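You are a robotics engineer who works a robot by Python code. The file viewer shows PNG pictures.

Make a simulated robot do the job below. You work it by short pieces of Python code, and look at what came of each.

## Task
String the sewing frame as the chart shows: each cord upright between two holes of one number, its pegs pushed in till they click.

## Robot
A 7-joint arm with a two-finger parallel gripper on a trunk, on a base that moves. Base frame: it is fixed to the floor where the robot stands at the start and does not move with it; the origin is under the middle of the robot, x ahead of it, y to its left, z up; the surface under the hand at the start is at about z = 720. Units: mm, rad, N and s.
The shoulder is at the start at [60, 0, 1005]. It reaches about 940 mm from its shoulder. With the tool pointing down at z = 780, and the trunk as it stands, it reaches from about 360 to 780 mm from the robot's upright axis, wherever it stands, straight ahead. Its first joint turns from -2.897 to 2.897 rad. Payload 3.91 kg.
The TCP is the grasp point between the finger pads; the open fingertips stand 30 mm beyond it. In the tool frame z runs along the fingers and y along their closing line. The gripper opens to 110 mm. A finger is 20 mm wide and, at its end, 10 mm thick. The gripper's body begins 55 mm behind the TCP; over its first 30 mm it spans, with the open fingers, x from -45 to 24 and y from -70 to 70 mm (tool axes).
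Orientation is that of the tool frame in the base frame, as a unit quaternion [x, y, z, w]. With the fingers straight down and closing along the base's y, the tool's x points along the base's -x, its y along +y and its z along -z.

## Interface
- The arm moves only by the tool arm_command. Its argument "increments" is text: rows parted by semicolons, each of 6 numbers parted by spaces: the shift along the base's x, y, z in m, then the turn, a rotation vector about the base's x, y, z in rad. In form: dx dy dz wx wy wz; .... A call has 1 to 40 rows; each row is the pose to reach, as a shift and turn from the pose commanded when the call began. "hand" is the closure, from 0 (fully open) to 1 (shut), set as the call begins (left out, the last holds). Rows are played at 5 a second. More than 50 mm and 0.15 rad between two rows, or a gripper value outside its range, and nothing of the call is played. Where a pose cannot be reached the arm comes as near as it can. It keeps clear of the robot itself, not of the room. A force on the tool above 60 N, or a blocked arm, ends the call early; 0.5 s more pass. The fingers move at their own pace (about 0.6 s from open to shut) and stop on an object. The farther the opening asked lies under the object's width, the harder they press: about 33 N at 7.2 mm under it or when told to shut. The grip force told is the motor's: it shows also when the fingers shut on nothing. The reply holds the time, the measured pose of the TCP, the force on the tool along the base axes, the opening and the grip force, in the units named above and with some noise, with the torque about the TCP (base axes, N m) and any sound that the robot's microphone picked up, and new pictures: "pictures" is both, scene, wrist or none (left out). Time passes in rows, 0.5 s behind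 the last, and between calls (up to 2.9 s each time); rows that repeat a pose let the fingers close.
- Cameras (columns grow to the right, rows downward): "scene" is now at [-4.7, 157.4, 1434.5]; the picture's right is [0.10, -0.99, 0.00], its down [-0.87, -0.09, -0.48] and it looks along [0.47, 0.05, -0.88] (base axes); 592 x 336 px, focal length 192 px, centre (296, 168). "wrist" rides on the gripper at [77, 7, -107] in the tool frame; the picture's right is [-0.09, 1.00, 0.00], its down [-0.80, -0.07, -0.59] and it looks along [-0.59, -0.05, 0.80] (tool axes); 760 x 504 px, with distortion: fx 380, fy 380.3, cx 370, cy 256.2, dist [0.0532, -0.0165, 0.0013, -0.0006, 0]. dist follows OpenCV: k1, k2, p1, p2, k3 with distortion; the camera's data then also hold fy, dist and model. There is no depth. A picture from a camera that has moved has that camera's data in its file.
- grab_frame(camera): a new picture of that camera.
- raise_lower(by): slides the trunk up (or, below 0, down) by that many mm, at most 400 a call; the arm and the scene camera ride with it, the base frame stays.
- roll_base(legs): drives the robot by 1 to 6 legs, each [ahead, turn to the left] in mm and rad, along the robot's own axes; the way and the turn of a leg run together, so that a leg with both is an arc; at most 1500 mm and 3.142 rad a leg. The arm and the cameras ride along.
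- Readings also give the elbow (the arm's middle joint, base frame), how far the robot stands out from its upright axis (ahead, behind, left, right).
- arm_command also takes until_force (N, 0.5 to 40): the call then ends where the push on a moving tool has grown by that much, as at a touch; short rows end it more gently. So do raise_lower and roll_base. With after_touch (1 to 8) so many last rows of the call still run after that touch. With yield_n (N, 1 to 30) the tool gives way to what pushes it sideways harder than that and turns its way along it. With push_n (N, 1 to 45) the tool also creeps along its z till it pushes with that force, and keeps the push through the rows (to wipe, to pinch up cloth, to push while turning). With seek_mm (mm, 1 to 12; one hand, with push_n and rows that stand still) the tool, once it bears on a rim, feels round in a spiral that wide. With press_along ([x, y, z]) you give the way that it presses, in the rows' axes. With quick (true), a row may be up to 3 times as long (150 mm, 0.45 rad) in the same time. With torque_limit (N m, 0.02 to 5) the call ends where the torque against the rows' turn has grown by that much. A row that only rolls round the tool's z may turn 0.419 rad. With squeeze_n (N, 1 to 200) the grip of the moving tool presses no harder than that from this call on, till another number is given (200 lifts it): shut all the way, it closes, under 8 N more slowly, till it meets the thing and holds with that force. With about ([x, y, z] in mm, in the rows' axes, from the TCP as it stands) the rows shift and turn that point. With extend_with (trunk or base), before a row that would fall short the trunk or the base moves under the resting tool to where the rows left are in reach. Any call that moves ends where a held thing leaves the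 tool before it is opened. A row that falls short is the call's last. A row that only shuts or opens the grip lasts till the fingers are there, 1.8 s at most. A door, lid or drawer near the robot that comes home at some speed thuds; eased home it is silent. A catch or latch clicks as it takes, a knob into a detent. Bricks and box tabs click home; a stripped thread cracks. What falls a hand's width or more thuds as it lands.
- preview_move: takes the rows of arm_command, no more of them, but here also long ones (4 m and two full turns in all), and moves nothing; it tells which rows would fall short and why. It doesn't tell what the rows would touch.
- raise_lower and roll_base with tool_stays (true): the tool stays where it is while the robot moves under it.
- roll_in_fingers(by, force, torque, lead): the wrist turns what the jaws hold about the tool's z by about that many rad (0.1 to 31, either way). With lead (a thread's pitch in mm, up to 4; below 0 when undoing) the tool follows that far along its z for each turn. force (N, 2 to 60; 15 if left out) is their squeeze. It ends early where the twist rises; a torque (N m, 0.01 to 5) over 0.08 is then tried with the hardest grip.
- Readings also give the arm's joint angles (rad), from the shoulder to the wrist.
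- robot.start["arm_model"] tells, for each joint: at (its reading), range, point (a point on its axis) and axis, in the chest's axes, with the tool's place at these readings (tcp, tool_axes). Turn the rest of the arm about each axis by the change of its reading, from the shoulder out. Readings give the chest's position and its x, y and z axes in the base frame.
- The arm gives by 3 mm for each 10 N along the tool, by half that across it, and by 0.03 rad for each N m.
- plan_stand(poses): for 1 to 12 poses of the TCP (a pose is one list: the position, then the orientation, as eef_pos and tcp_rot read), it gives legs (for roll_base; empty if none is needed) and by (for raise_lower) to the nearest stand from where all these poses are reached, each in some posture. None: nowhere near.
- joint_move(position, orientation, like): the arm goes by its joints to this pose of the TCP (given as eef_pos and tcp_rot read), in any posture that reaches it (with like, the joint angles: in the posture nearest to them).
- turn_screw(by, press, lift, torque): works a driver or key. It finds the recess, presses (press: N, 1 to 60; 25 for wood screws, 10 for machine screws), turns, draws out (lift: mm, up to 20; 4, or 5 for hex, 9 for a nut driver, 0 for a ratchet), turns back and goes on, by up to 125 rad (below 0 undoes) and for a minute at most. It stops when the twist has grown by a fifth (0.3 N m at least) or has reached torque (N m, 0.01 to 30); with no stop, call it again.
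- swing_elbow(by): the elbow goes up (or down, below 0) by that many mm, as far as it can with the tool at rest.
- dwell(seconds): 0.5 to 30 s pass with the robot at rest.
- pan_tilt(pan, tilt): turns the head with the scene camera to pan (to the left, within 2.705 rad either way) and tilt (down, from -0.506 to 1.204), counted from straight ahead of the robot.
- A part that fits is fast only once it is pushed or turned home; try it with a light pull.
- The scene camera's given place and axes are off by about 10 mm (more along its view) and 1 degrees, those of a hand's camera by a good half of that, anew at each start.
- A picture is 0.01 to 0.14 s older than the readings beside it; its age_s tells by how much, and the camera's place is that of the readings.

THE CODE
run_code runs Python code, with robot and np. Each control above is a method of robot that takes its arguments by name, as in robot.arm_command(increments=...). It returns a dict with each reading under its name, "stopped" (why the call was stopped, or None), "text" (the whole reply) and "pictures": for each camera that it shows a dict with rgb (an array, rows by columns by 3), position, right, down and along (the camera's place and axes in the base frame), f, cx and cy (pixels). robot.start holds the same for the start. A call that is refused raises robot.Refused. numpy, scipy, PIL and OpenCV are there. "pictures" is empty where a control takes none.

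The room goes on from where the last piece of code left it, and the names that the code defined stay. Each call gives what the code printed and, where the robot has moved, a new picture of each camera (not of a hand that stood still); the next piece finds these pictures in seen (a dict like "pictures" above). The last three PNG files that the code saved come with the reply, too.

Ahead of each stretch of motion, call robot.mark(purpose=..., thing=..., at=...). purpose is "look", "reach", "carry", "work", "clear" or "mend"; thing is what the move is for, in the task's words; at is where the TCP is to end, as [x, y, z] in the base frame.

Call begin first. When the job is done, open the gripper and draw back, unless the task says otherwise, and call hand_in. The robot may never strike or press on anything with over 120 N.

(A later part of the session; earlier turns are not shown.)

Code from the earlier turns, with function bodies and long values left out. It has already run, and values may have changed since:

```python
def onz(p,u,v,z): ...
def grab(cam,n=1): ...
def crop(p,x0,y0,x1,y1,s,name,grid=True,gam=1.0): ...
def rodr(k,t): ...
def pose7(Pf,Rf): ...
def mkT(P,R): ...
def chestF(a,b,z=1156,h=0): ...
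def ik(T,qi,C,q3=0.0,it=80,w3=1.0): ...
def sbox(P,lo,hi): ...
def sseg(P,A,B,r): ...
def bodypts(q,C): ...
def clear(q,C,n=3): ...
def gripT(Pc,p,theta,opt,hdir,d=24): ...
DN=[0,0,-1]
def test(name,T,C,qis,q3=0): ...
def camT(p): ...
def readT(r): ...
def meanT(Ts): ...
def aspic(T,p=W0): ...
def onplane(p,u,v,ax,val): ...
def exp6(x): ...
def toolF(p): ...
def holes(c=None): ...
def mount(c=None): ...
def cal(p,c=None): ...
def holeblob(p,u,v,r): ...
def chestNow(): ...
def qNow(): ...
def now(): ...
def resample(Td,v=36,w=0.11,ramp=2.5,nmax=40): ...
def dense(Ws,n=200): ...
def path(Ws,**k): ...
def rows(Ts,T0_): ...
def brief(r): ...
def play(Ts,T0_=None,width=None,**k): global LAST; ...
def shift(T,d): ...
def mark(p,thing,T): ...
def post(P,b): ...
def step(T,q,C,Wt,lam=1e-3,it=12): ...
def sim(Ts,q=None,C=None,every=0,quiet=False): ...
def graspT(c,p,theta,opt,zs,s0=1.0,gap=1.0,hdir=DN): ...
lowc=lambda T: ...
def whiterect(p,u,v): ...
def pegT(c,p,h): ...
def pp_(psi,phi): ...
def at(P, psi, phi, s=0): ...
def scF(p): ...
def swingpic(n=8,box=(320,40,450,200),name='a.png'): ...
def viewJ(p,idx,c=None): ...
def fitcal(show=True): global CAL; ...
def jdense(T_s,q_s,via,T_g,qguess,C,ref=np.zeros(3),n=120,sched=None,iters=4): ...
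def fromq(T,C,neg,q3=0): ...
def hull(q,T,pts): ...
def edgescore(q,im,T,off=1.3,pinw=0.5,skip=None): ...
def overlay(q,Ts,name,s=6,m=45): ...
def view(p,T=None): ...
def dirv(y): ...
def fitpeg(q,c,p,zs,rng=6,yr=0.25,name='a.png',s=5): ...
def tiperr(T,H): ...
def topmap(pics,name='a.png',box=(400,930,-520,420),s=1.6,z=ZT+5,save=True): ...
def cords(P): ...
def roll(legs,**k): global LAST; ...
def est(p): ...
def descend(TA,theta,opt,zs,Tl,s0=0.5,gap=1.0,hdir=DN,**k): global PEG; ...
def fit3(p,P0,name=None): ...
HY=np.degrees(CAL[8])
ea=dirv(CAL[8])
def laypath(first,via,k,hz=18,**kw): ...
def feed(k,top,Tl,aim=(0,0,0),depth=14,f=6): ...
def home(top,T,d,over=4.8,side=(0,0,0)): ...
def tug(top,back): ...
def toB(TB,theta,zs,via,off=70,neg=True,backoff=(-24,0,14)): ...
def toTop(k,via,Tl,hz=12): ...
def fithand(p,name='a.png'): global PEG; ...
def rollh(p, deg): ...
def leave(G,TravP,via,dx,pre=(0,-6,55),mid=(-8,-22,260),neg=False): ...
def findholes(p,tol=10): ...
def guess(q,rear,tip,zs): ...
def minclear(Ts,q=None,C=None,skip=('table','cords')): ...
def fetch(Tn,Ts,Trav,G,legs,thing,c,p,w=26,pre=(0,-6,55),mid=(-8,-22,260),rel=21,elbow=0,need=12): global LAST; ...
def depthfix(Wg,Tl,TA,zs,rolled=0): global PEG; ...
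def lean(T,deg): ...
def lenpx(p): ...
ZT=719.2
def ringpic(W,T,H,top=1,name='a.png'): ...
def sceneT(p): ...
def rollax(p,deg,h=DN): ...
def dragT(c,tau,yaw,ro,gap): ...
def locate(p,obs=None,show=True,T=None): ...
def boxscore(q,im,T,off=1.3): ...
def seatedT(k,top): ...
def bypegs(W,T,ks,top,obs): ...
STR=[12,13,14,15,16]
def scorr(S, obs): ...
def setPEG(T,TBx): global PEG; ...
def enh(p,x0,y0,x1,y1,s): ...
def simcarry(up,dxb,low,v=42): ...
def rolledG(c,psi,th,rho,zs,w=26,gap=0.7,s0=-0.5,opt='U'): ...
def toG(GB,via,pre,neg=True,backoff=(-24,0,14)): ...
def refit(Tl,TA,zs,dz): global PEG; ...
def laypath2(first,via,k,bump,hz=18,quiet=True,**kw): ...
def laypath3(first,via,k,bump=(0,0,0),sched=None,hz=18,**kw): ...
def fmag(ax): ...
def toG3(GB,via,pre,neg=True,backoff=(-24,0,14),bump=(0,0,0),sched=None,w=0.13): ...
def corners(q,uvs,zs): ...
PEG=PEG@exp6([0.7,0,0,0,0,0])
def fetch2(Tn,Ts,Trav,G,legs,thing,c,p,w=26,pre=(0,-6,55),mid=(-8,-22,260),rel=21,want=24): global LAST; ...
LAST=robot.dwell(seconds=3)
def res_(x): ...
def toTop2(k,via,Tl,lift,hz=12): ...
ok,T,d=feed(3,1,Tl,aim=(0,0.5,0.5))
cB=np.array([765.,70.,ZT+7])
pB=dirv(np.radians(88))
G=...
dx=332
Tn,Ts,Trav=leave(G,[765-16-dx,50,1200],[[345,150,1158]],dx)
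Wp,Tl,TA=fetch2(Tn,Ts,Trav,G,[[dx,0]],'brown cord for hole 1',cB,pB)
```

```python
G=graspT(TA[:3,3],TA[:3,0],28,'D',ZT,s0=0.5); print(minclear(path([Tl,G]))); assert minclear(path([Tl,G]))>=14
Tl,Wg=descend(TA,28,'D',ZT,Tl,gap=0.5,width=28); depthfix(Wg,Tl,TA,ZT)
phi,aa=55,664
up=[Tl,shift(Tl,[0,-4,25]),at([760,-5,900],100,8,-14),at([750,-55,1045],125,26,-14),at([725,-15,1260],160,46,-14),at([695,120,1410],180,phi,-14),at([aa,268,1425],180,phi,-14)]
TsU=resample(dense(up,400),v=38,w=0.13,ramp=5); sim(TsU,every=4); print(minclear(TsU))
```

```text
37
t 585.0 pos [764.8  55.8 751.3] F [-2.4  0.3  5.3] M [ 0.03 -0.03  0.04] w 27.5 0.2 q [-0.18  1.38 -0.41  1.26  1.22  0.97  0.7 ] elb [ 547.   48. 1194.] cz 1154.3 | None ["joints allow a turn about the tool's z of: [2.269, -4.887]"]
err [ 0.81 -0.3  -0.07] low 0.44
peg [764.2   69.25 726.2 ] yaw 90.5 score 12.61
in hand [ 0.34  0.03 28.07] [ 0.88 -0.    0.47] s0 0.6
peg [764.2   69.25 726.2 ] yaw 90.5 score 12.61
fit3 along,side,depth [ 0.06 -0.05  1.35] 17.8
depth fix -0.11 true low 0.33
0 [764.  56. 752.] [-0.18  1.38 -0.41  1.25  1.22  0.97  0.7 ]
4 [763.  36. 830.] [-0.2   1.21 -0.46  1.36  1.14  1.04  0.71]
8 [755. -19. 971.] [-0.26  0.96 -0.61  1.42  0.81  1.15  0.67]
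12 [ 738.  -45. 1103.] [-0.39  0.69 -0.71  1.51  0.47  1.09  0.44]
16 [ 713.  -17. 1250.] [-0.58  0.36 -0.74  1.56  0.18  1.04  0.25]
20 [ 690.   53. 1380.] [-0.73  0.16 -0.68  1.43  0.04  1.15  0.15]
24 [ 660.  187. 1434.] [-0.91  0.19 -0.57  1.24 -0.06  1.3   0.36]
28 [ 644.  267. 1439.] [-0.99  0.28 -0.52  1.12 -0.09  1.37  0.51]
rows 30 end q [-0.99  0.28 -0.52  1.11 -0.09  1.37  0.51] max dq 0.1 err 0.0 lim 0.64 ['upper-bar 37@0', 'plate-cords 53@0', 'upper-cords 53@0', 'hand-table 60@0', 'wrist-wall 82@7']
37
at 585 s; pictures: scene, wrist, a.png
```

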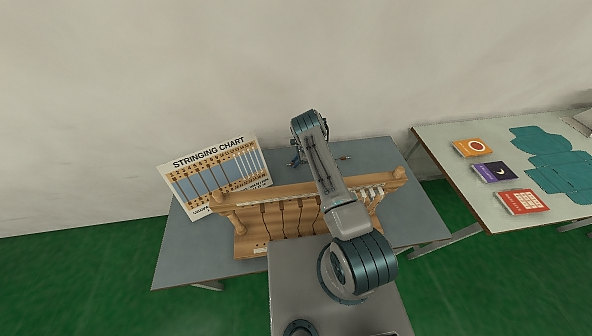

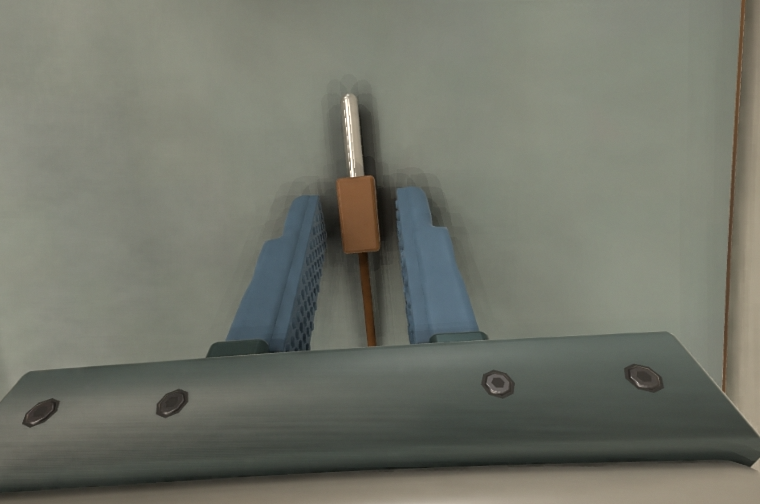

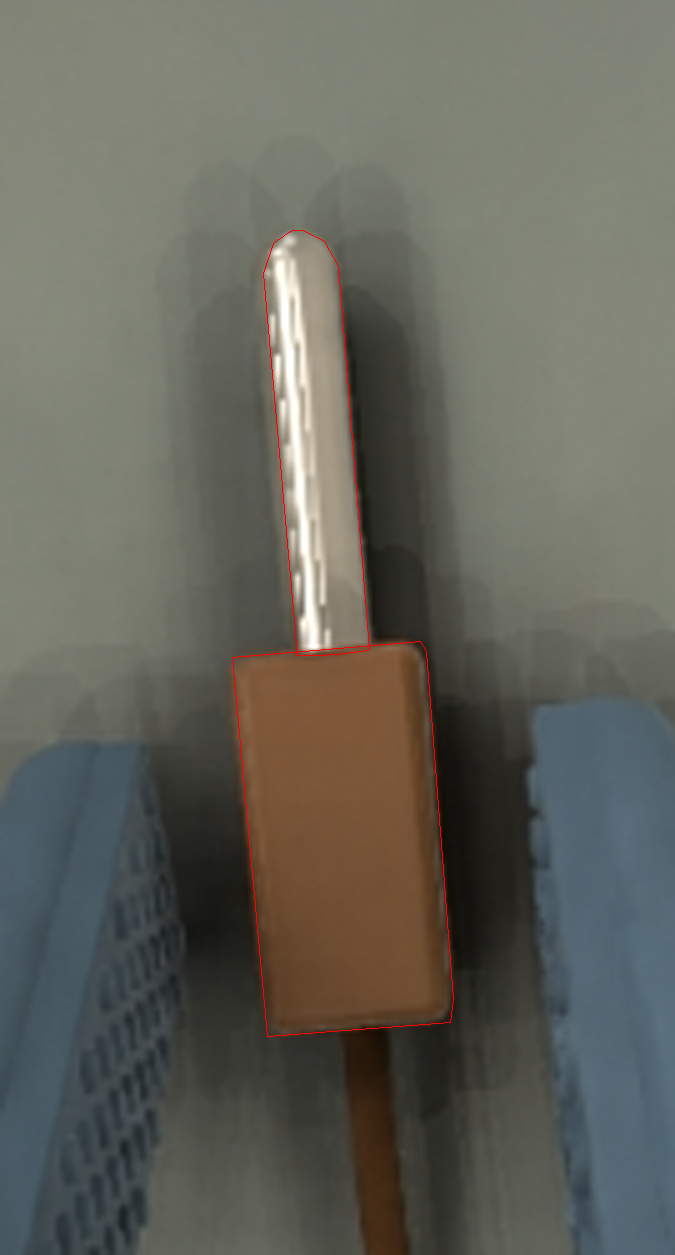

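```python
assert minclear(TsU)>=12 and len(TsU)<=36
mark('carry','brown cord to hole 1',at(holes()[0],180,90,14))
play([shift(Tl,[0,0,1.5])]*4+[shift(T,[0,0,1.5]) for T in TsU],Tl,width=0)
assert 12<LAST['gripper_width']<14 and LAST['stopped'] is None
dxb=-215-chestNow()[0,3]; roll([[dxb,0]])
Tn=now(); print((Tn@PEG@np.array([-14,0,0,1]))[:3])
Td=resample(dense([Tn,at([318,410,1300],180,50,-14),at([332,555,1070],180,38,-14)],200),v=32,w=0.12,ramp=5); sim(Td,every=3); print(minclear(Td))
Cb=chestNow()
for th_ in (10,15,20,24):
    Gx=graspT([330,462,ZT+7],dirv(np.radians(90)),th_,'U',ZT); qg=fromq(Gx,Cb,False,-0.1); Px=np.linalg.inv(Gx)@pegT([330,462,ZT+7],dirv(np.radians(90)),DN)
    Ttop=pegT(holes()[16]-14*ea,ea,DN)@np.linalg.inv(Px)
    print(th_,clear(qg,Cb,2),clear(fromq(Ttop,Cb,False,-0.3),Cb,3))
```

```text
t 592.2 pos [ 642.2  268.5 1438.8] F [-0.   0.6 -0.6] M [ 0.03 -0.03  0.02] w 12.8 33.2 q [-1.15  0.3  -0.76  1.12  0.01  1.37  0.45] elb [ 254.  116. 1509.] cz 1154.4 | None ["joints allow a turn about the tool's z of: [2.967, -3.491]"]
t 595.2 pos [ 317.7  266.4 1438.5] F [ 0.4  0.7 -0.6] M [-0.01  0.05 -0.01] w 12.8 33.3 q [-1.15  0.3  -0.76  1.12  0.    1.37  0.45] elb [ -74.  115. 1508.] cz 1153.6 | None []
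base [-212.03    0.85 1153.6 ] -0.009
[ 336.14  268.06 1426.17]
0 [ 316.  269. 1439.] [-1.16  0.29 -0.76  1.13 -0.    1.37  0.46]
3 [ 308.  311. 1407.] [-1.2   0.34 -0.74  1.15  0.01  1.33  0.53]
6 [ 300.  383. 1344.] [-1.23  0.47 -0.7   1.15  0.06  1.29  0.63]
9 [ 299.  445. 1272.] [-1.22  0.63 -0.65  1.09  0.15  1.26  0.68]
12 [ 303.  500. 1193.] [-1.18  0.82 -0.6   0.96  0.24  1.26  0.72]
15 [ 313.  544. 1114.] [-1.11  1.03 -0.55  0.74  0.33  1.31  0.76]
18 [ 317.  555. 1089.] [-1.08  1.11 -0.54  0.64  0.36  1.34  0.77]
rows 19 end q [-1.08  1.11 -0.54  0.64  0.36  1.34  0.77] max dq 0.08 err 0.0 lim 0.6 ['hand-bar 151@18', 'hand-postL 163@17', 'flange-bar 192@17', 'flange-postL 203@17', 'cam-bar 238@18']
151
10 [(31, 'cam', 'postL'), (36, 'wrist', 'postL')] [(22, 'hand', 'postL'), (56, 'hand', 'bar'), (60, 'flange', 'postL')]
15 [(24, 'wrist', 'postL'), (28, 'cam', 'postL')] [(28, 'hand', 'postL'), (60, 'hand', 'bar'), (66, 'flange', 'postL')]
20 [(14, 'wrist', 'postL'), (21, 'fore', 'postL')] [(34, 'hand', 'postL'), (63, 'hand', 'bar'), (66, 'hand', 'cords')]
24 [(7, 'wrist', 'postL'), (14, 'fore', 'postL')] [(39, 'hand', 'postL'), (66, 'hand', 'bar'), (66, 'hand', 'cords')]
at 596 s; pictures: scene, wrist
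```

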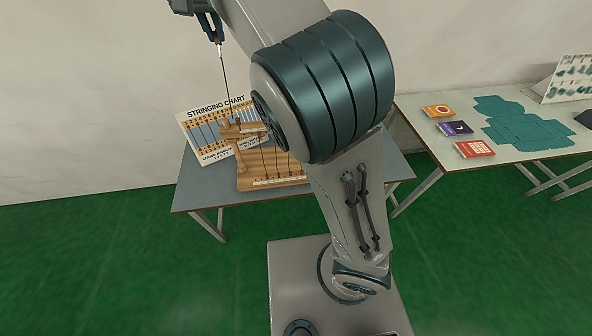

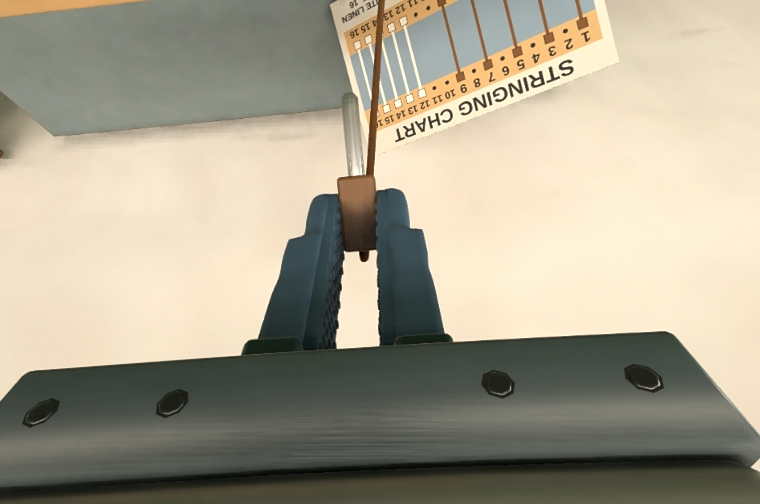

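```python
ims=[robot.grab_frame(camera='scene')['pictures']['scene']['rgb'][20:150,190:270] for i in range(8)]
im=np.hstack(ims); crop(im,0,0,im.shape[1],im.shape[0],2.8,'a.png',grid=False)
```

```text
at 603 s; pictures: a.png
```

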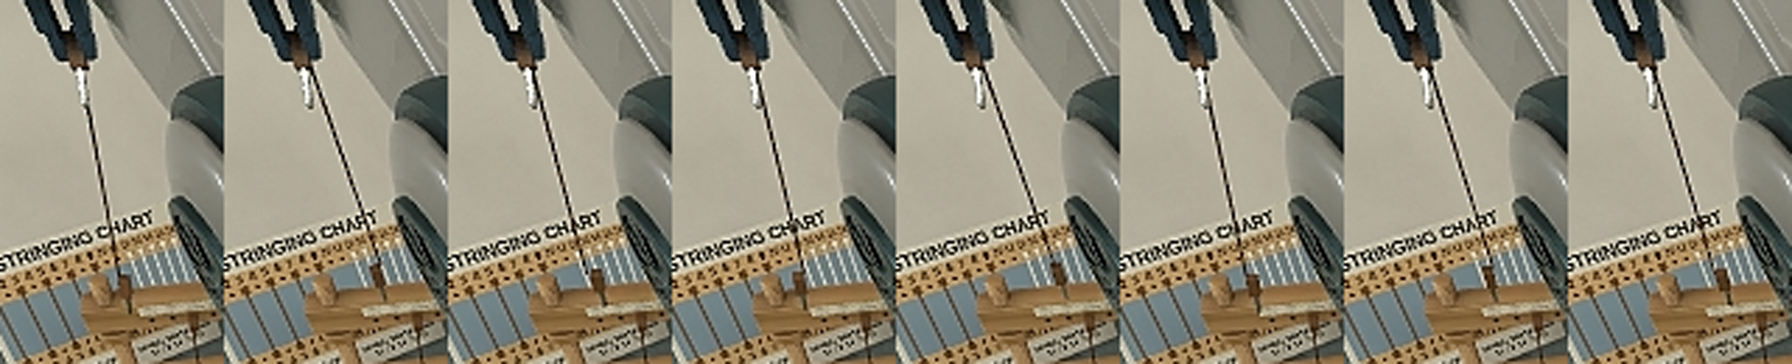

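```python
Tn=now(); Td=resample(dense([Tn,at([318,410,1300],180,50,-14),at([330,552,1070],180,38,-14)],200),v=32,w=0.12,ramp=5); sim(Td); assert minclear(Td)>=12
r=robot.preview_move(increments=rows(Td,Tn)); print(r['text']); assert 'every row' in r['text']
play(Td,Tn)
LAST=robot.dwell(seconds=3); brief(LAST)
swingpic(6,(300,0,450,200))
```

```text
rows 19 end q [-1.09  1.09 -0.54  0.68  0.36  1.32  0.77] max dq 0.07 err 0.0 lim 0.64 ['hand-bar 149@18', 'hand-postL 161@17', 'flange-bar 190@18', 'flange-postL 201@17', 'cam-bar 238@17']
every row is in reach
t 611.0 pos [ 317.7  553.5 1089.6] F [-0.4 -0.4 -0.2] M [-0.   -0.03 -0.02] w 12.8 33.2 q [-1.06  1.1  -0.48  0.65  0.3   1.33  0.79] elb [  35.  298. 1294.] cz 1154.1 | None ["joints allow a turn about the tool's z of: [2.269, -4.014]"]
t 614.7 pos [ 317.7  553.8 1089.2] F [-1.1 -0.6  0. ] M [ 0.02 -0.01 -0.01] w 12.8 32.5 q [-1.06  1.1  -0.48  0.64  0.3   1.33  0.79] elb [  35.  299. 1296.] cz 1154.0 | None ['mean force: [-0.23, -0.02, -0.13]']
at 615 s; pictures: scene, wrist, a.png
```

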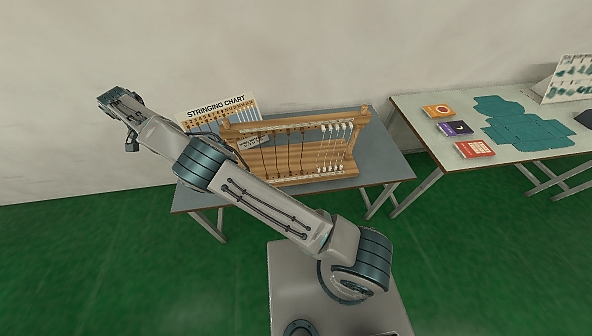

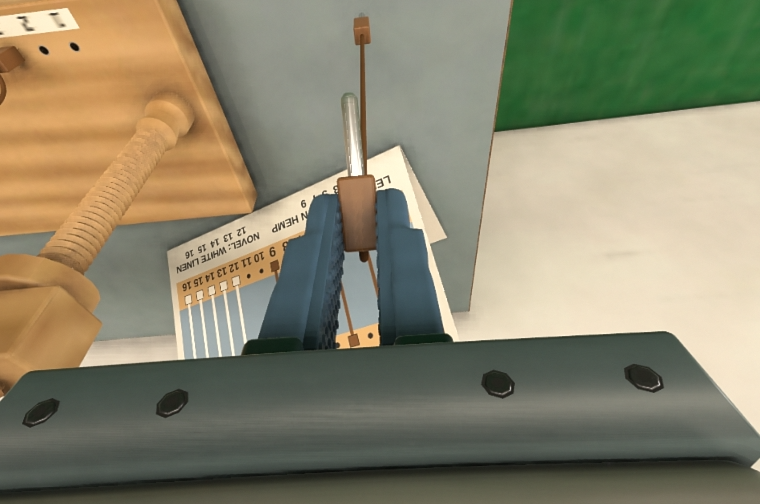

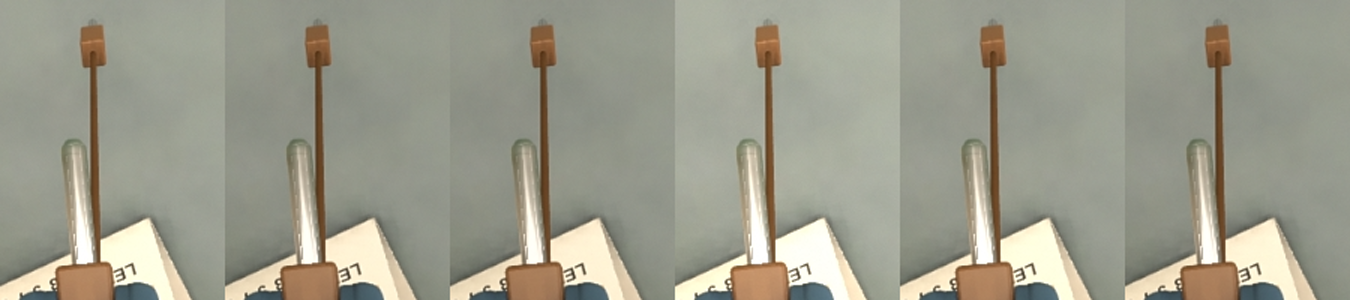

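```python
first=[at([331,548,1046],180,38,-14),at([329,528,1034],180,38,-14),at([326,502,1024],180,39,-14),at([323,472,1004],180,42,-14)]
via_=[[321,408,955],[327,340,902],[334,295,866]]
Tn,Ts=laypath3(first,via_,1,v=23); mc=minclear(Ts,skip=('table',)); print(mc); assert mc>=25
r=robot.preview_move(increments=rows(Ts,Tn)); print(r['text']); assert 'every row' in r['text']
play(Ts,Tn)
Wh=grab('wrist',3); Tl=locate(Wh); H=holes()[0]; fithand(Wh); P3=fit3(Wh,PEG); print(tiperr(Tl,H)); print(clear(qNow(),chestNow(),3))
S=grab('scene',4); crop(S,190,150,290,210,10,'b.png')
```

```text
rows 22 end q [-1.32  1.26 -0.58  2.04  0.72 -0.7   0.53] max dq 0.15 err 0.0 lim 0.52 ['hand-cords 46@17', 'hand-postL 57@10', 'hand-bar 58@8', 'flange-bar 81@9', 'flange-postL 83@11']
46
every row is in reach
t 619.2 pos [308.8 275.6 844.6] F [-0.3 -0.8 -1.1] M [ 0.03 -0.    0.  ] w 12.8 32.9 q [-1.36  1.29 -0.63  2.04  0.7  -0.66  0.6 ] elb [ -53.  359. 1232.] cz 1154.3 | None ["joints allow a turn about the tool's z of: [4.363, -3.316]"]
holes [1, 2, 4] shift [-0.39  0.5  -1.05] [-0.14  0.22  0.36] rms px 0.02
in hand along, side [ 0.6 -0.3] 13.71
fit3 along,side,depth [-0.17 -0.21  0.44] 14.0
[-1.86 -2.32 15.76]
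[(49, 'hand', 'cords'), (86, 'flange', 'cords'), (98, 'hand', 'board')]
at 619 s; pictures: scene, wrist, a.png, b.png
```

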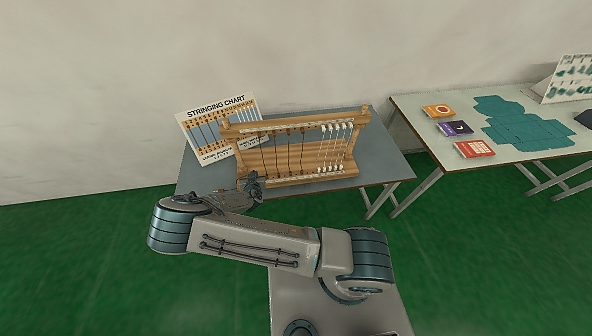

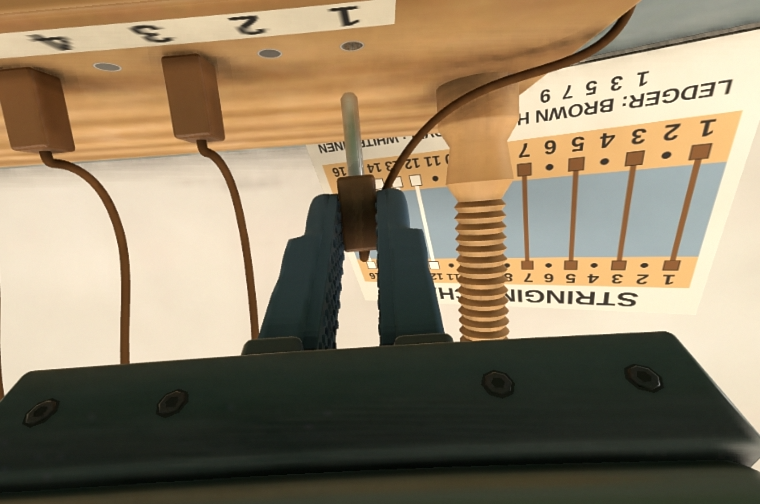

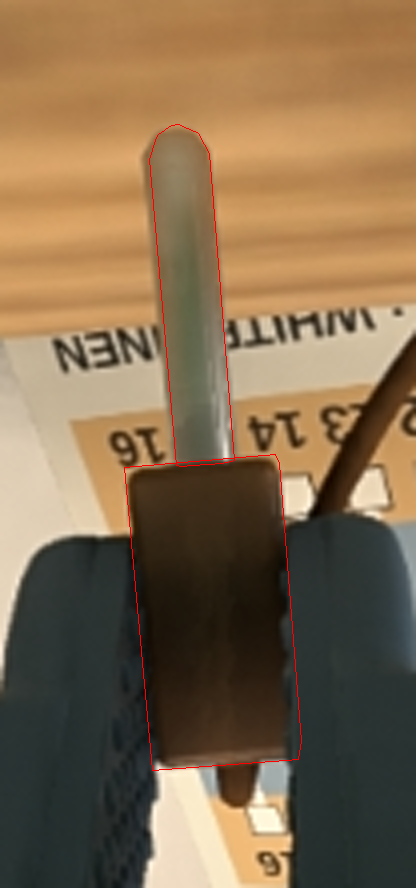

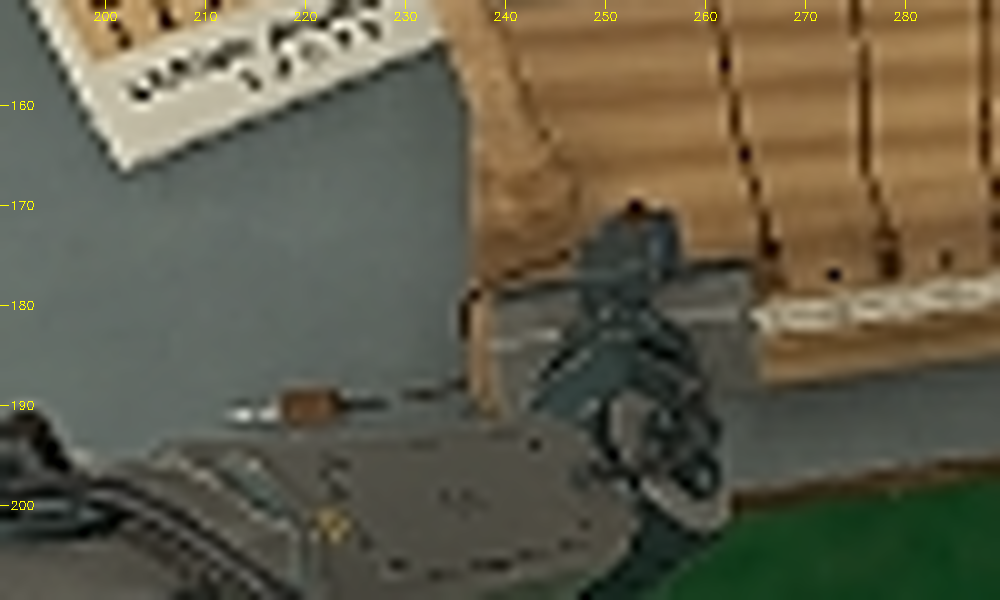

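```python
PEG=PEG@exp6([0,-0.2,0,0,0,0])
mark('work','brown cord peg into low hole 1',at(holes()[0]-[0,0,29.7],180+HY,90,43.7))
ok,T,d=feed(1,0,Tl,aim=(-0.7,0.4,0))
if ok:
    home(0,T,d,over=3.8)
    if 'snap' in LAST['text']:
        Fz=fmag(np.array([0,0,1.])); print(Fz); tug(0,float(np.clip((Fz+6)/2.6,6,10)))
S=grab('scene',6); crop(S,200,165,290,205,12,'a.png')
```

```text
t 621.2 pos [311.5 279.8 826.5] F [-1.2 -0.4  1.7] M [ 0.01  0.09 -0.02] w 12.8 33.5 q [-1.35  1.33 -0.61  2.    0.72 -0.67  0.6 ] elb [ -46.  366. 1215.] cz 1154.2 | stopped in row 7: the force on the tool changed by as much as was asked; the commanded pose now lies on the row's line, as far along as the tool got ["joints allow a turn about the tool's z of: [4.363, -3.142]", "stopped in row 7: the force on the tool changed by as much as was asked; the commanded pose now lies on the row's line, as far along as the tool got"]
tip [ 1.06  0.64 -0.26]
at 621 s; pictures: scene, wrist, a.png
```

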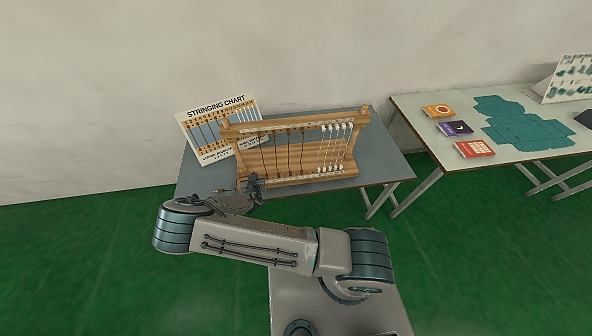

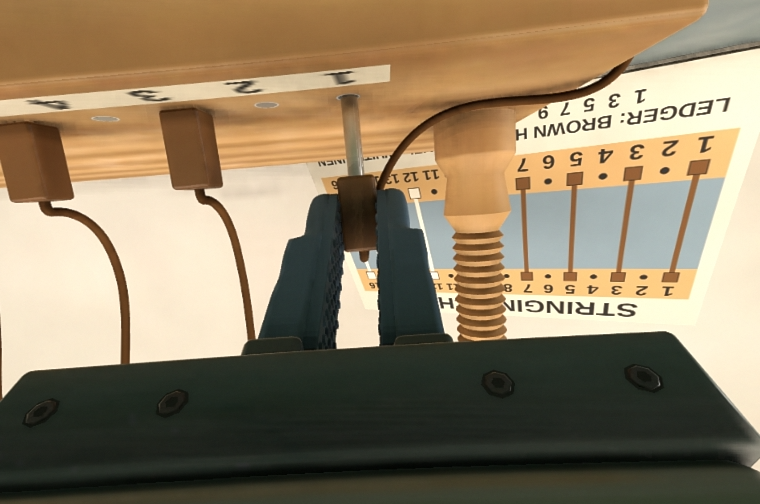

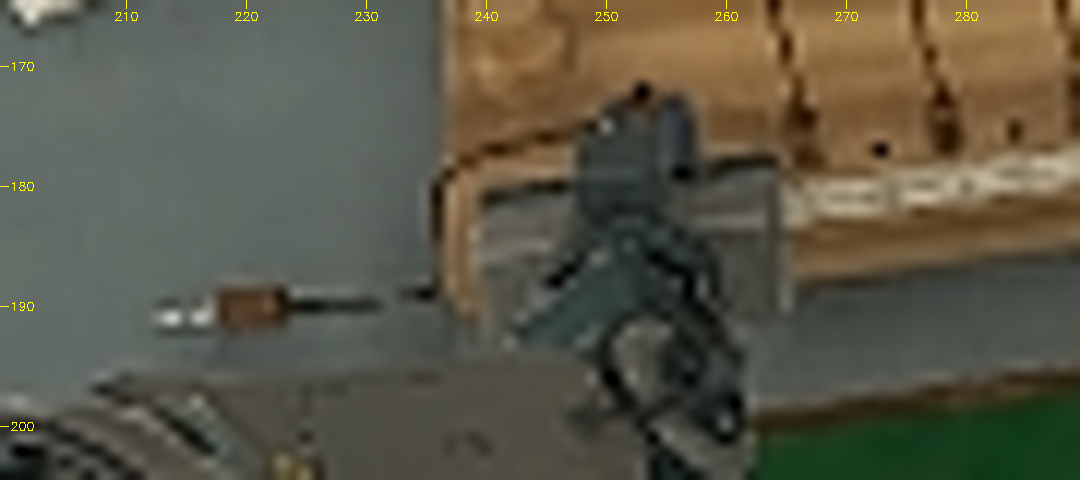

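```python
W=grab('wrist',4); crop(W,325,80,375,125,16,'a.png')
Tl=est(W); e0=tiperr(Tl,H); print(e0)
Ts=[shift(Tl,[-0.9,-0.1,0.8]),shift(Tl,[-1.7,-0.3,0.3])]+[shift(Tl,[-1.7,-0.3,-z]) for z in (2,5.5,10,14)]
r=play(Ts,Tl,until_force=6)
W=grab('wrist',2); T=est(W); e=tiperr(T,H); print('tip',e)
if r['stopped'] is None:
    home(0,T,-e[2],over=3.8)
    if 'snap' in LAST['text']:
        Fz=fmag(np.array([0,0,1.])); print(Fz); tug(0,float(np.clip((Fz+6)/2.6,6,10)))
S=grab('scene',6); crop(S,200,165,290,205,12,'b.png')
```

```text
[ 1.06  0.64 -0.26]
t 622.9 pos [309.6 278.8 813.1] F [1.2 2.  2.5] M [ 0.16 -0.1   0.08] w 12.8 33.1 q [-1.35  1.36 -0.6   1.98  0.73 -0.68  0.61] elb [ -46.  364. 1201.] cz 1154.3 | None ["joints allow a turn about the tool's z of: [4.363, -2.967]"]
tip [ -0.82   0.   -14.48]
t 624.5 pos [309.7 278.6 798.2] F [-0.9  2.2 13.3] M [ 0.07 -0.12  0.04] w 12.8 33.1 q [-1.34  1.4  -0.59  1.95  0.76 -0.7   0.6 ] elb [ -44.  363. 1188.] cz 1154.2 | None ["joints allow a turn about the tool's z of: [4.363, -2.793]", 'heard: snap']
13.3
t 625.3 pos [310.2 278.6 798.6] F [ 2.8  1.6 -4.7] M [ 0.1  -0.05  0.04] w 12.8 33.0 q [-1.34  1.39 -0.59  1.96  0.74 -0.69  0.6 ] elb [ -44.  364. 1188.] cz 1154.4 | None ["joints allow a turn about the tool's z of: [4.363, -2.967]"]
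at 625 s; pictures: scene, wrist, a.png, b.png
```

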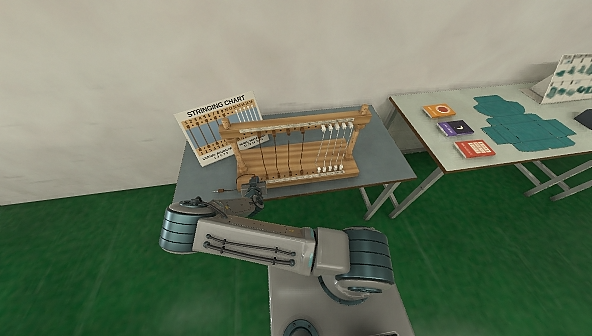

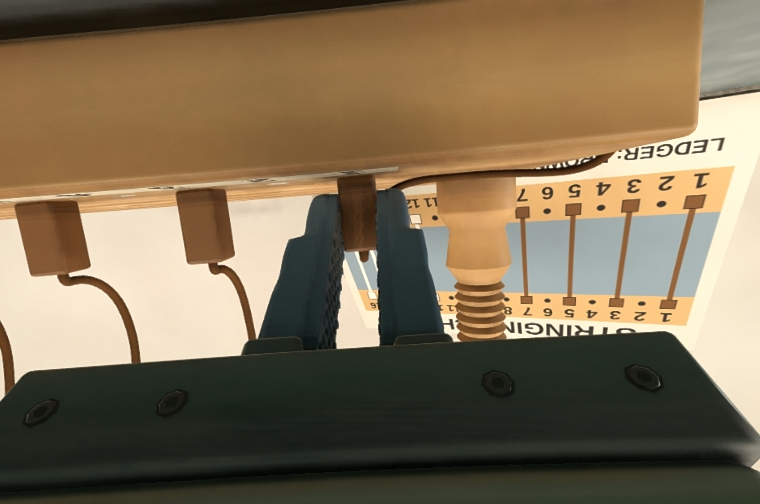

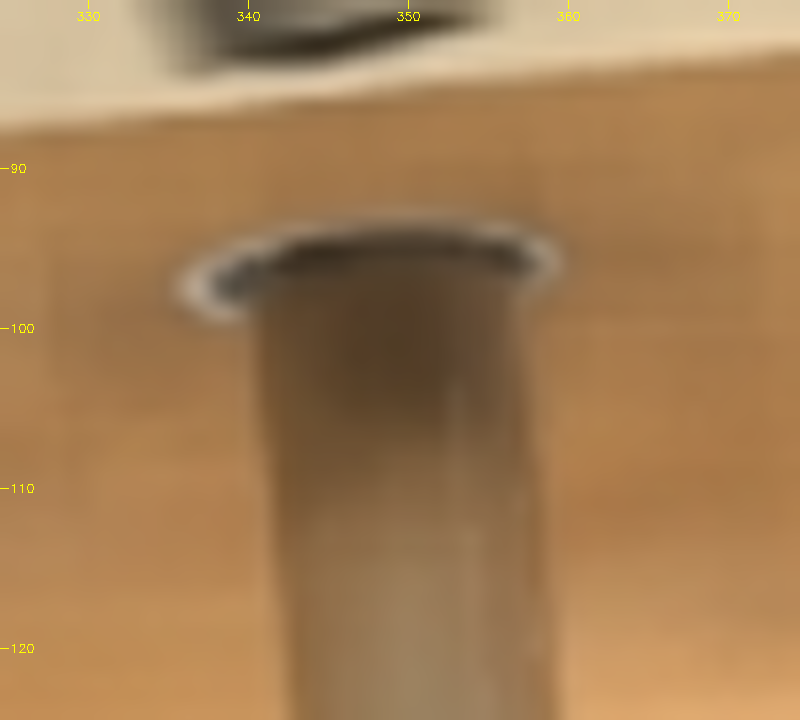

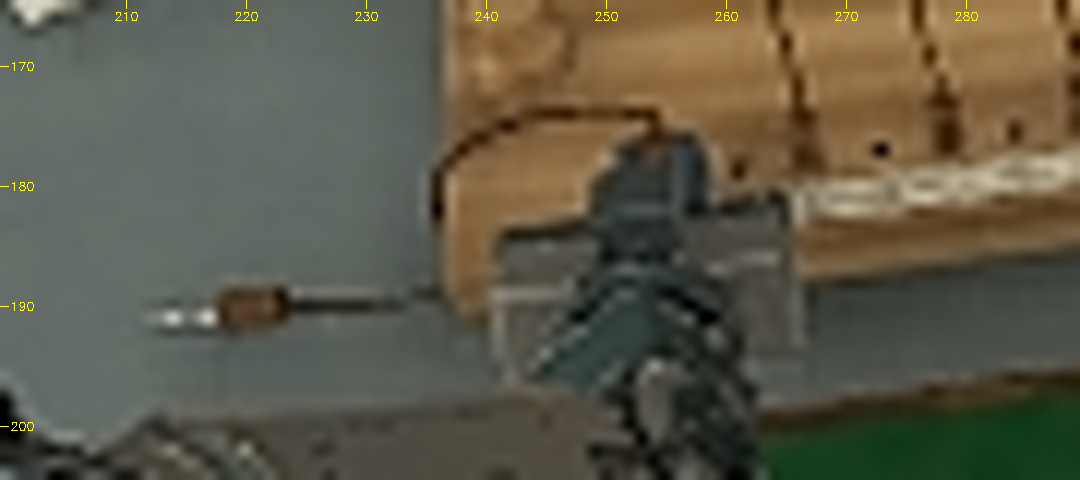

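```python
sq,dpx=scorr(S,[(2,(261,178.5)),(4,(272.8,177)),(6,(284,175.3))]); print(dpx)
c=onz(sq,*(np.array([220.5,190.1])-dpx),ZT+7); t=onz(sq,*(np.array([212.5,191])-dpx),ZT+7); yaw=np.arctan2(*(t-c)[1::-1]); print(c,np.degrees(yaw))
TB=pegT([c[0]-3,c[1]+2,ZT+7],dirv(np.radians(88)),DN)
GB=graspT(TB[:3,3],TB[:3,0],14,'U',ZT,s0=0.5); pre_=np.array([-14,-4,62])
Tn,Ts=toG3(GB,[[270,335,850],[282,410,845]],pre_,False); mc=minclear(Ts,skip=('table',)); print(mc); assert mc>=22
mark('reach','free peg of brown cord 1',GB)
play([shift(Tn,[0,0,-0.8])]*3+Ts,Tn,width=21)
Wp=grab('wrist',3); Tl=est(Wp); q=view(Wp,Tl); print(clear(qNow(),chestNow(),4))
TB=fitpeg(q,TB[:3,3],TB[:3,0],ZT,rng=7.5,yr=0.25)
```

```text
[ 3.23 -0.55]
[326.75 460.04 726.2 ] 88.46500222395754
rows 19 end q [-0.8   1.18 -0.12  1.3   0.56  0.56 -1.25] max dq 0.15 err 0.0 lim 0.53 ['wrist-bar 23@18', 'wrist-postL 23@18', 'fore-bar 30@18', 'fore-postL 30@18', 'flange-bar 37@18']
rows 4 end q [-0.78  1.35 -0.12  1.13  0.57  0.56 -1.25] max dq 0.07 err 0.0 lim 0.71 ['wrist-bar 23@0', 'wrist-postL 23@0', 'fore-bar 30@0', 'fore-postL 30@0', 'flange-bar 37@0']
23
t 630.8 pos [310.  451.9 817.3] F [ 0.   0.1 -0.5] M [0.02 0.01 0.06] w 20.9 0.1 q [-0.68  1.17  0.08  1.3   0.22  0.51 -1.02] elb [ 129.  229. 1268.] cz 1153.8 | None ["joints allow a turn about the tool's z of: [4.538, -2.793]"]
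[(22, 'wrist', 'bar'), (23, 'wrist', 'postL'), (29, 'fore', 'bar'), (30, 'fore', 'postL')]
peg [320.39 464.83 726.2 ] yaw 86.1 score 11.31
at 631 s; pictures: scene, wrist, a.png
```

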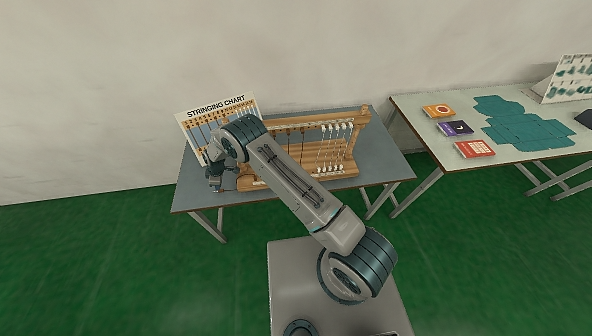

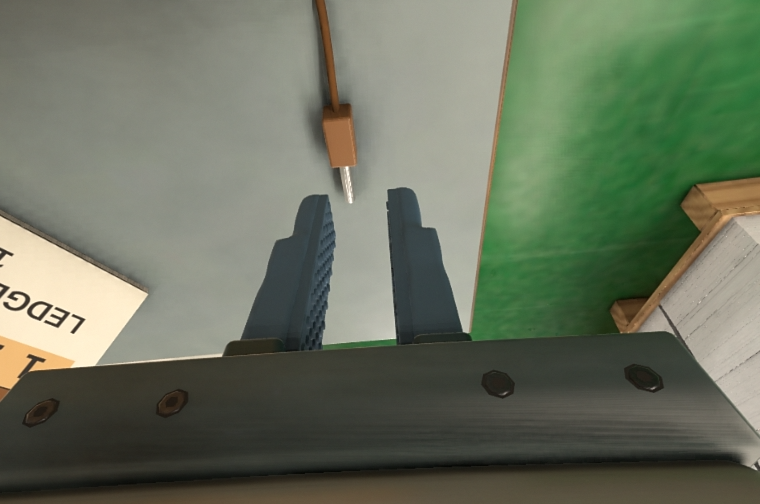

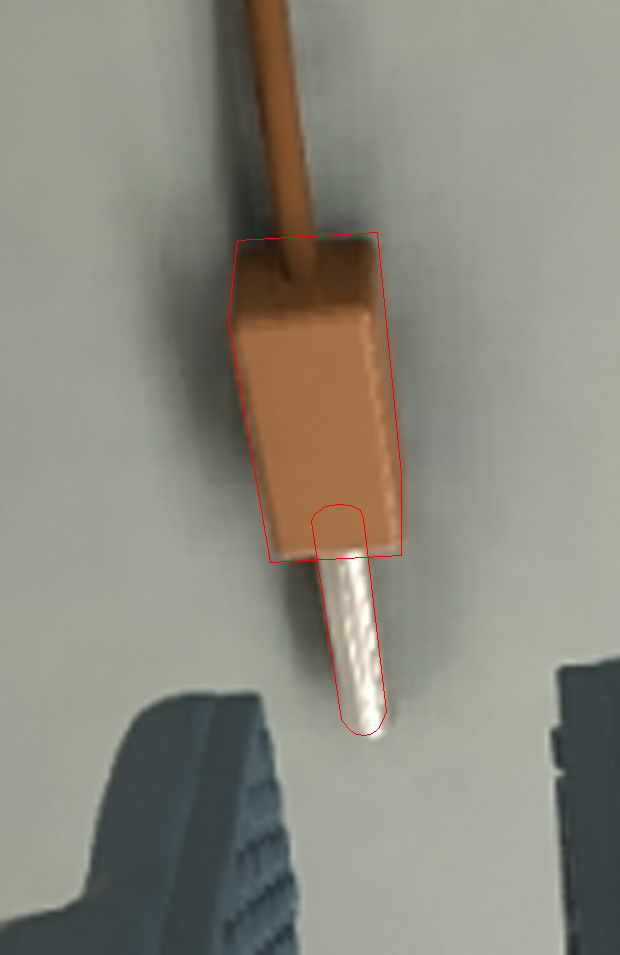

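```python
G=graspT(TB[:3,3],TB[:3,0],14,'U',ZT,s0=-0.5); print(minclear(path([Tl,G]))); assert minclear(path([Tl,G]))>=15
Tl,Wg=descend(TB,14,'U',ZT,Tl,s0=-0.5,gap=1.0,width=28); P0=PEG.copy(); fit3(Wg,PEG)
Ts=toTop2(1,[[296,440,815],[282,380,890],[288,318,968],[312,286,1022]],Tl,[-8,0,30]); mc=minclear(Ts,skip=('table',)); print(mc)
```

```text
24
t 632.0 pos [320.9 458.3 751.4] F [ 0.  -1.  -0.2] M [-0.01  0.    0.02] w 27.7 0.1 q [-0.68  1.34  0.08  1.14  0.21  0.5  -1.  ] elb [ 139.  240. 1203.] cz 1153.8 | None ["joints allow a turn about the tool's z of: [4.538, -2.618]"]
err [ 0.92  0.96 -0.15] low 0.85
peg [321.02 465.71 726.2 ] yaw 86.2 score 9.45
in hand [-1.29  0.29 26.48] [-0.97  0.    0.24] s0 -0.4
fit3 along,side,depth [1.33 0.07 1.13] 13.4
rows 18 end q [-0.96  0.55 -0.49  1.78  0.2   0.66  0.38] max dq 0.12 err 0.0 lim 0.72 ['wrist-postL 31@2', 'hand-postL 31@9', 'wrist-bar 34@2', 'fore-postL 37@1', 'fore-bar 41@2']
max cord span 248.0
31
at 632 s; pictures: scene, wrist, a.png
```

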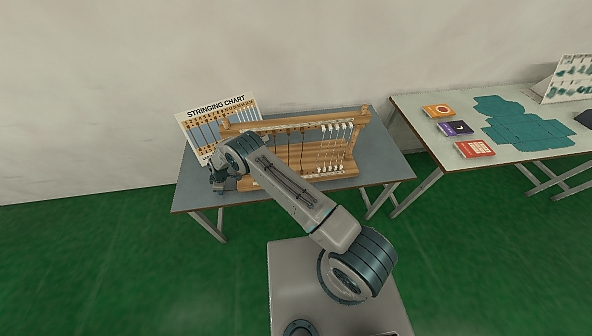

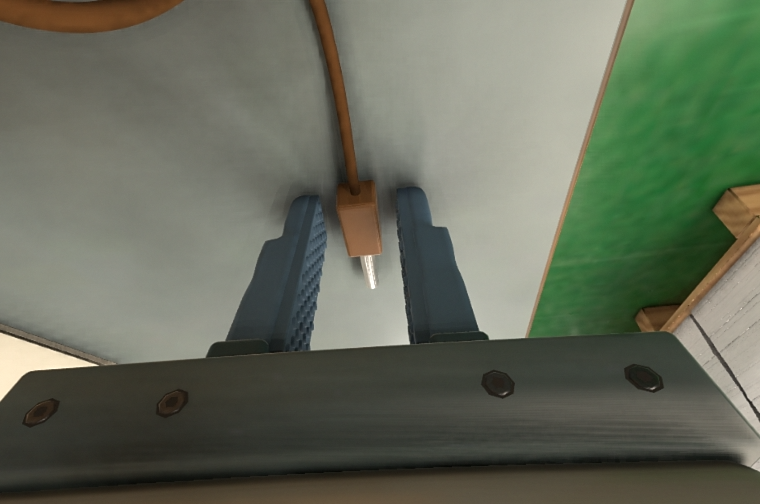

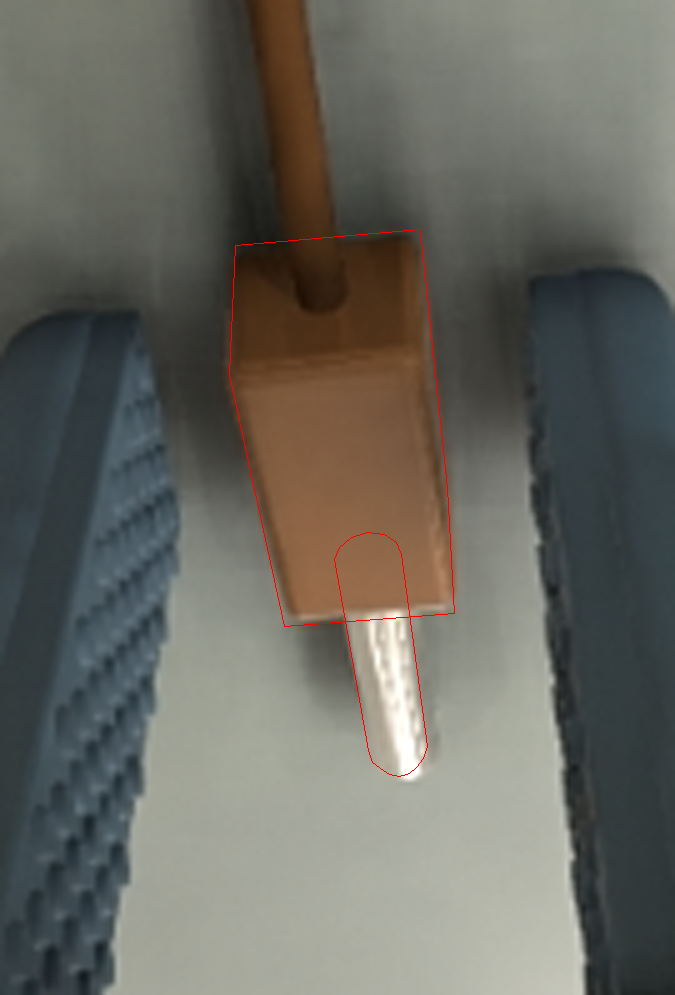

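```python
assert mc>=20
mark('carry','brown cord peg to top hole 1',at(holes()[16],HY,0,14))
play([Tl]*4+Ts,Tl,width=0)
Wh=grab('wrist',4); Tl=locate(Wh); H=holes()[16]; fithand(Wh); P3=fit3(Wh,PEG); print(PEG[:3,3],tiperr(Tl,H)); ringpic(Wh,Tl,H,name='b.png')
Th=at(H+ea*34,HY,0,43.7); sim(path([Tl,Th]))
```

```text
t 637.0 pos [ 317.8  277.2 1068.2] F [ 0.   0.1 -0.1] M [0.03 0.03 0.03] w 12.7 32.8 q [-1.1   0.6  -0.69  1.78  0.4   0.69  0.23] elb [ -26.  199. 1454.] cz 1153.7 | None ["joints allow a turn about the tool's z of: [3.316, -4.363]"]
holes [6, 8, 10, 11, 4, 6] shift [-0.34 -0.17  0.35] [0.08 1.01 0.23] rms px 0.03
in hand along, side [0.9 0.3] 12.71
fit3 along,side,depth [ 0.04 -0.09  0.16] 12.8
[-2.16 -0.05 26.7 ] [-12.59  -1.43  -0.62]
origin 344 266 hole px [[374.32 301.78]]
rows 3 end q [-1.01  0.69 -0.68  1.63  0.44  0.76  0.18] max dq 0.1 err 0.0 lim 0.8 ['hand-postL 26@2', 'hand-bar 58@2', 'flange-postL 64@2', 'hand-cords 67@2', 'flange-bar 71@2']
at 637 s; pictures: scene, wrist, a.png, b.png
```

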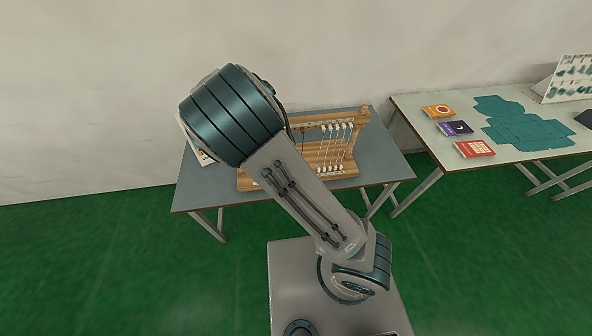

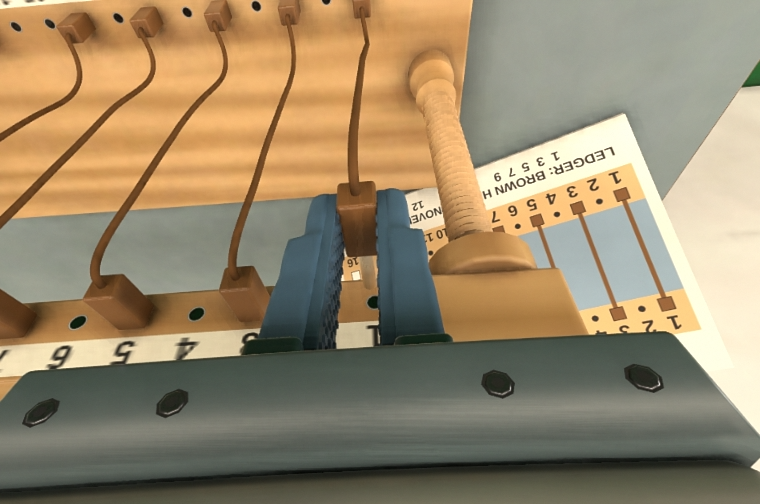

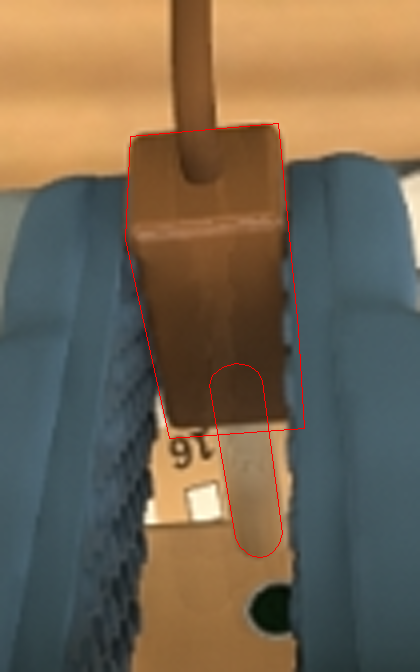

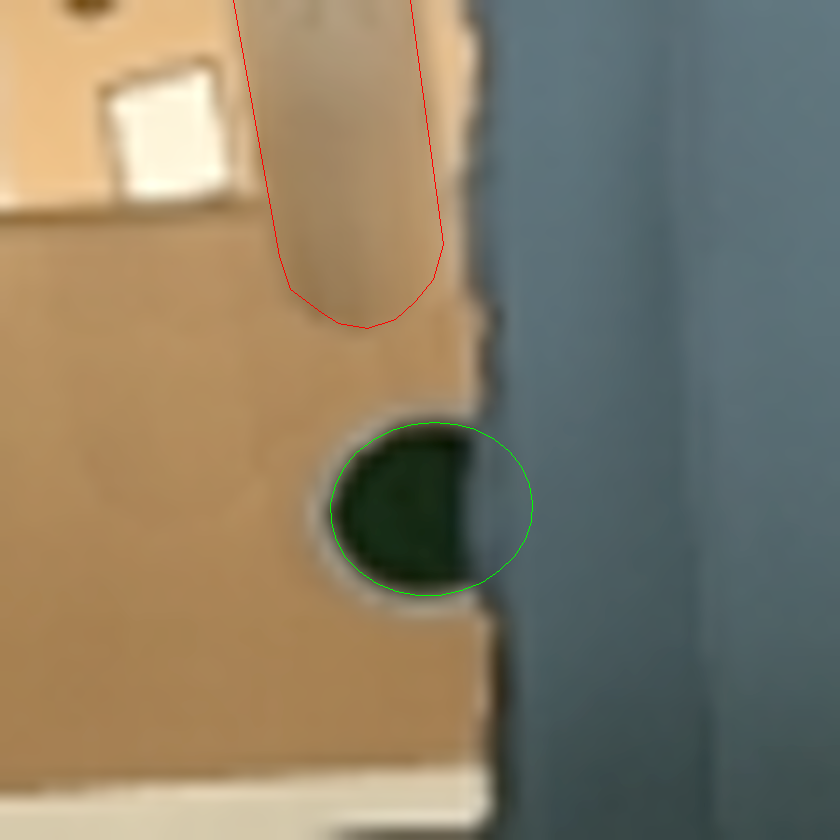

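```python
PEG[1,3]=0.2
mark('work','brown cord peg into top hole 1',at(holes()[16]+ea*29.7,HY,0,43.7))
ok,T,d=feed(1,1,Tl,aim=(0,0.5,0.5))
if ok:
    home(1,T,d,over=4.5)
    if 'snap' in LAST['text']:
        Fx=fmag(np.array([1.,0,0])); print(Fx); tug(1,float(np.clip((Fx+6)/1.8,7,11)))
```

```text
t 639.0 pos [ 343.2  279.5 1069.8] F [-2.5 -0.4 -4.2] M [-0.01  0.31 -0.02] w 12.7 33.3 q [-1.04  0.65 -0.67  1.69  0.41  0.74  0.21] elb [  -4.  205. 1439.] cz 1153.7 | None ["joints allow a turn about the tool's z of: [3.316, -4.189]"]
holes [4, 6] shift [-0.47 -0.67 -0.41] [ 0.06  0.14 -0.09] rms px 0.06
tip [12.71  0.42 -0.08]
t 640.7 pos [ 362.   279.6 1070. ] F [-10.1  -0.4  -4.5] M [0.01 0.28 0.02] w 12.7 33.4 q [-0.99  0.68 -0.65  1.62  0.42  0.77  0.2 ] elb [   8.  207. 1433.] cz 1153.2 | None ["joints allow a turn about the tool's z of: [3.316, -4.189]", 'heard: snap']
8.8
t 641.5 pos [ 361.6  279.5 1069.5] F [ 4.8  3.3 -5.3] M [0.06 0.07 0.13] w 12.7 32.8 q [-1.    0.67 -0.65  1.65  0.42  0.74  0.2 ] elb [   8.  206. 1434.] cz 1153.7 | None ["joints allow a turn about the tool's z of: [3.316, -4.189]"]
at 642 s; pictures: scene, wrist
```

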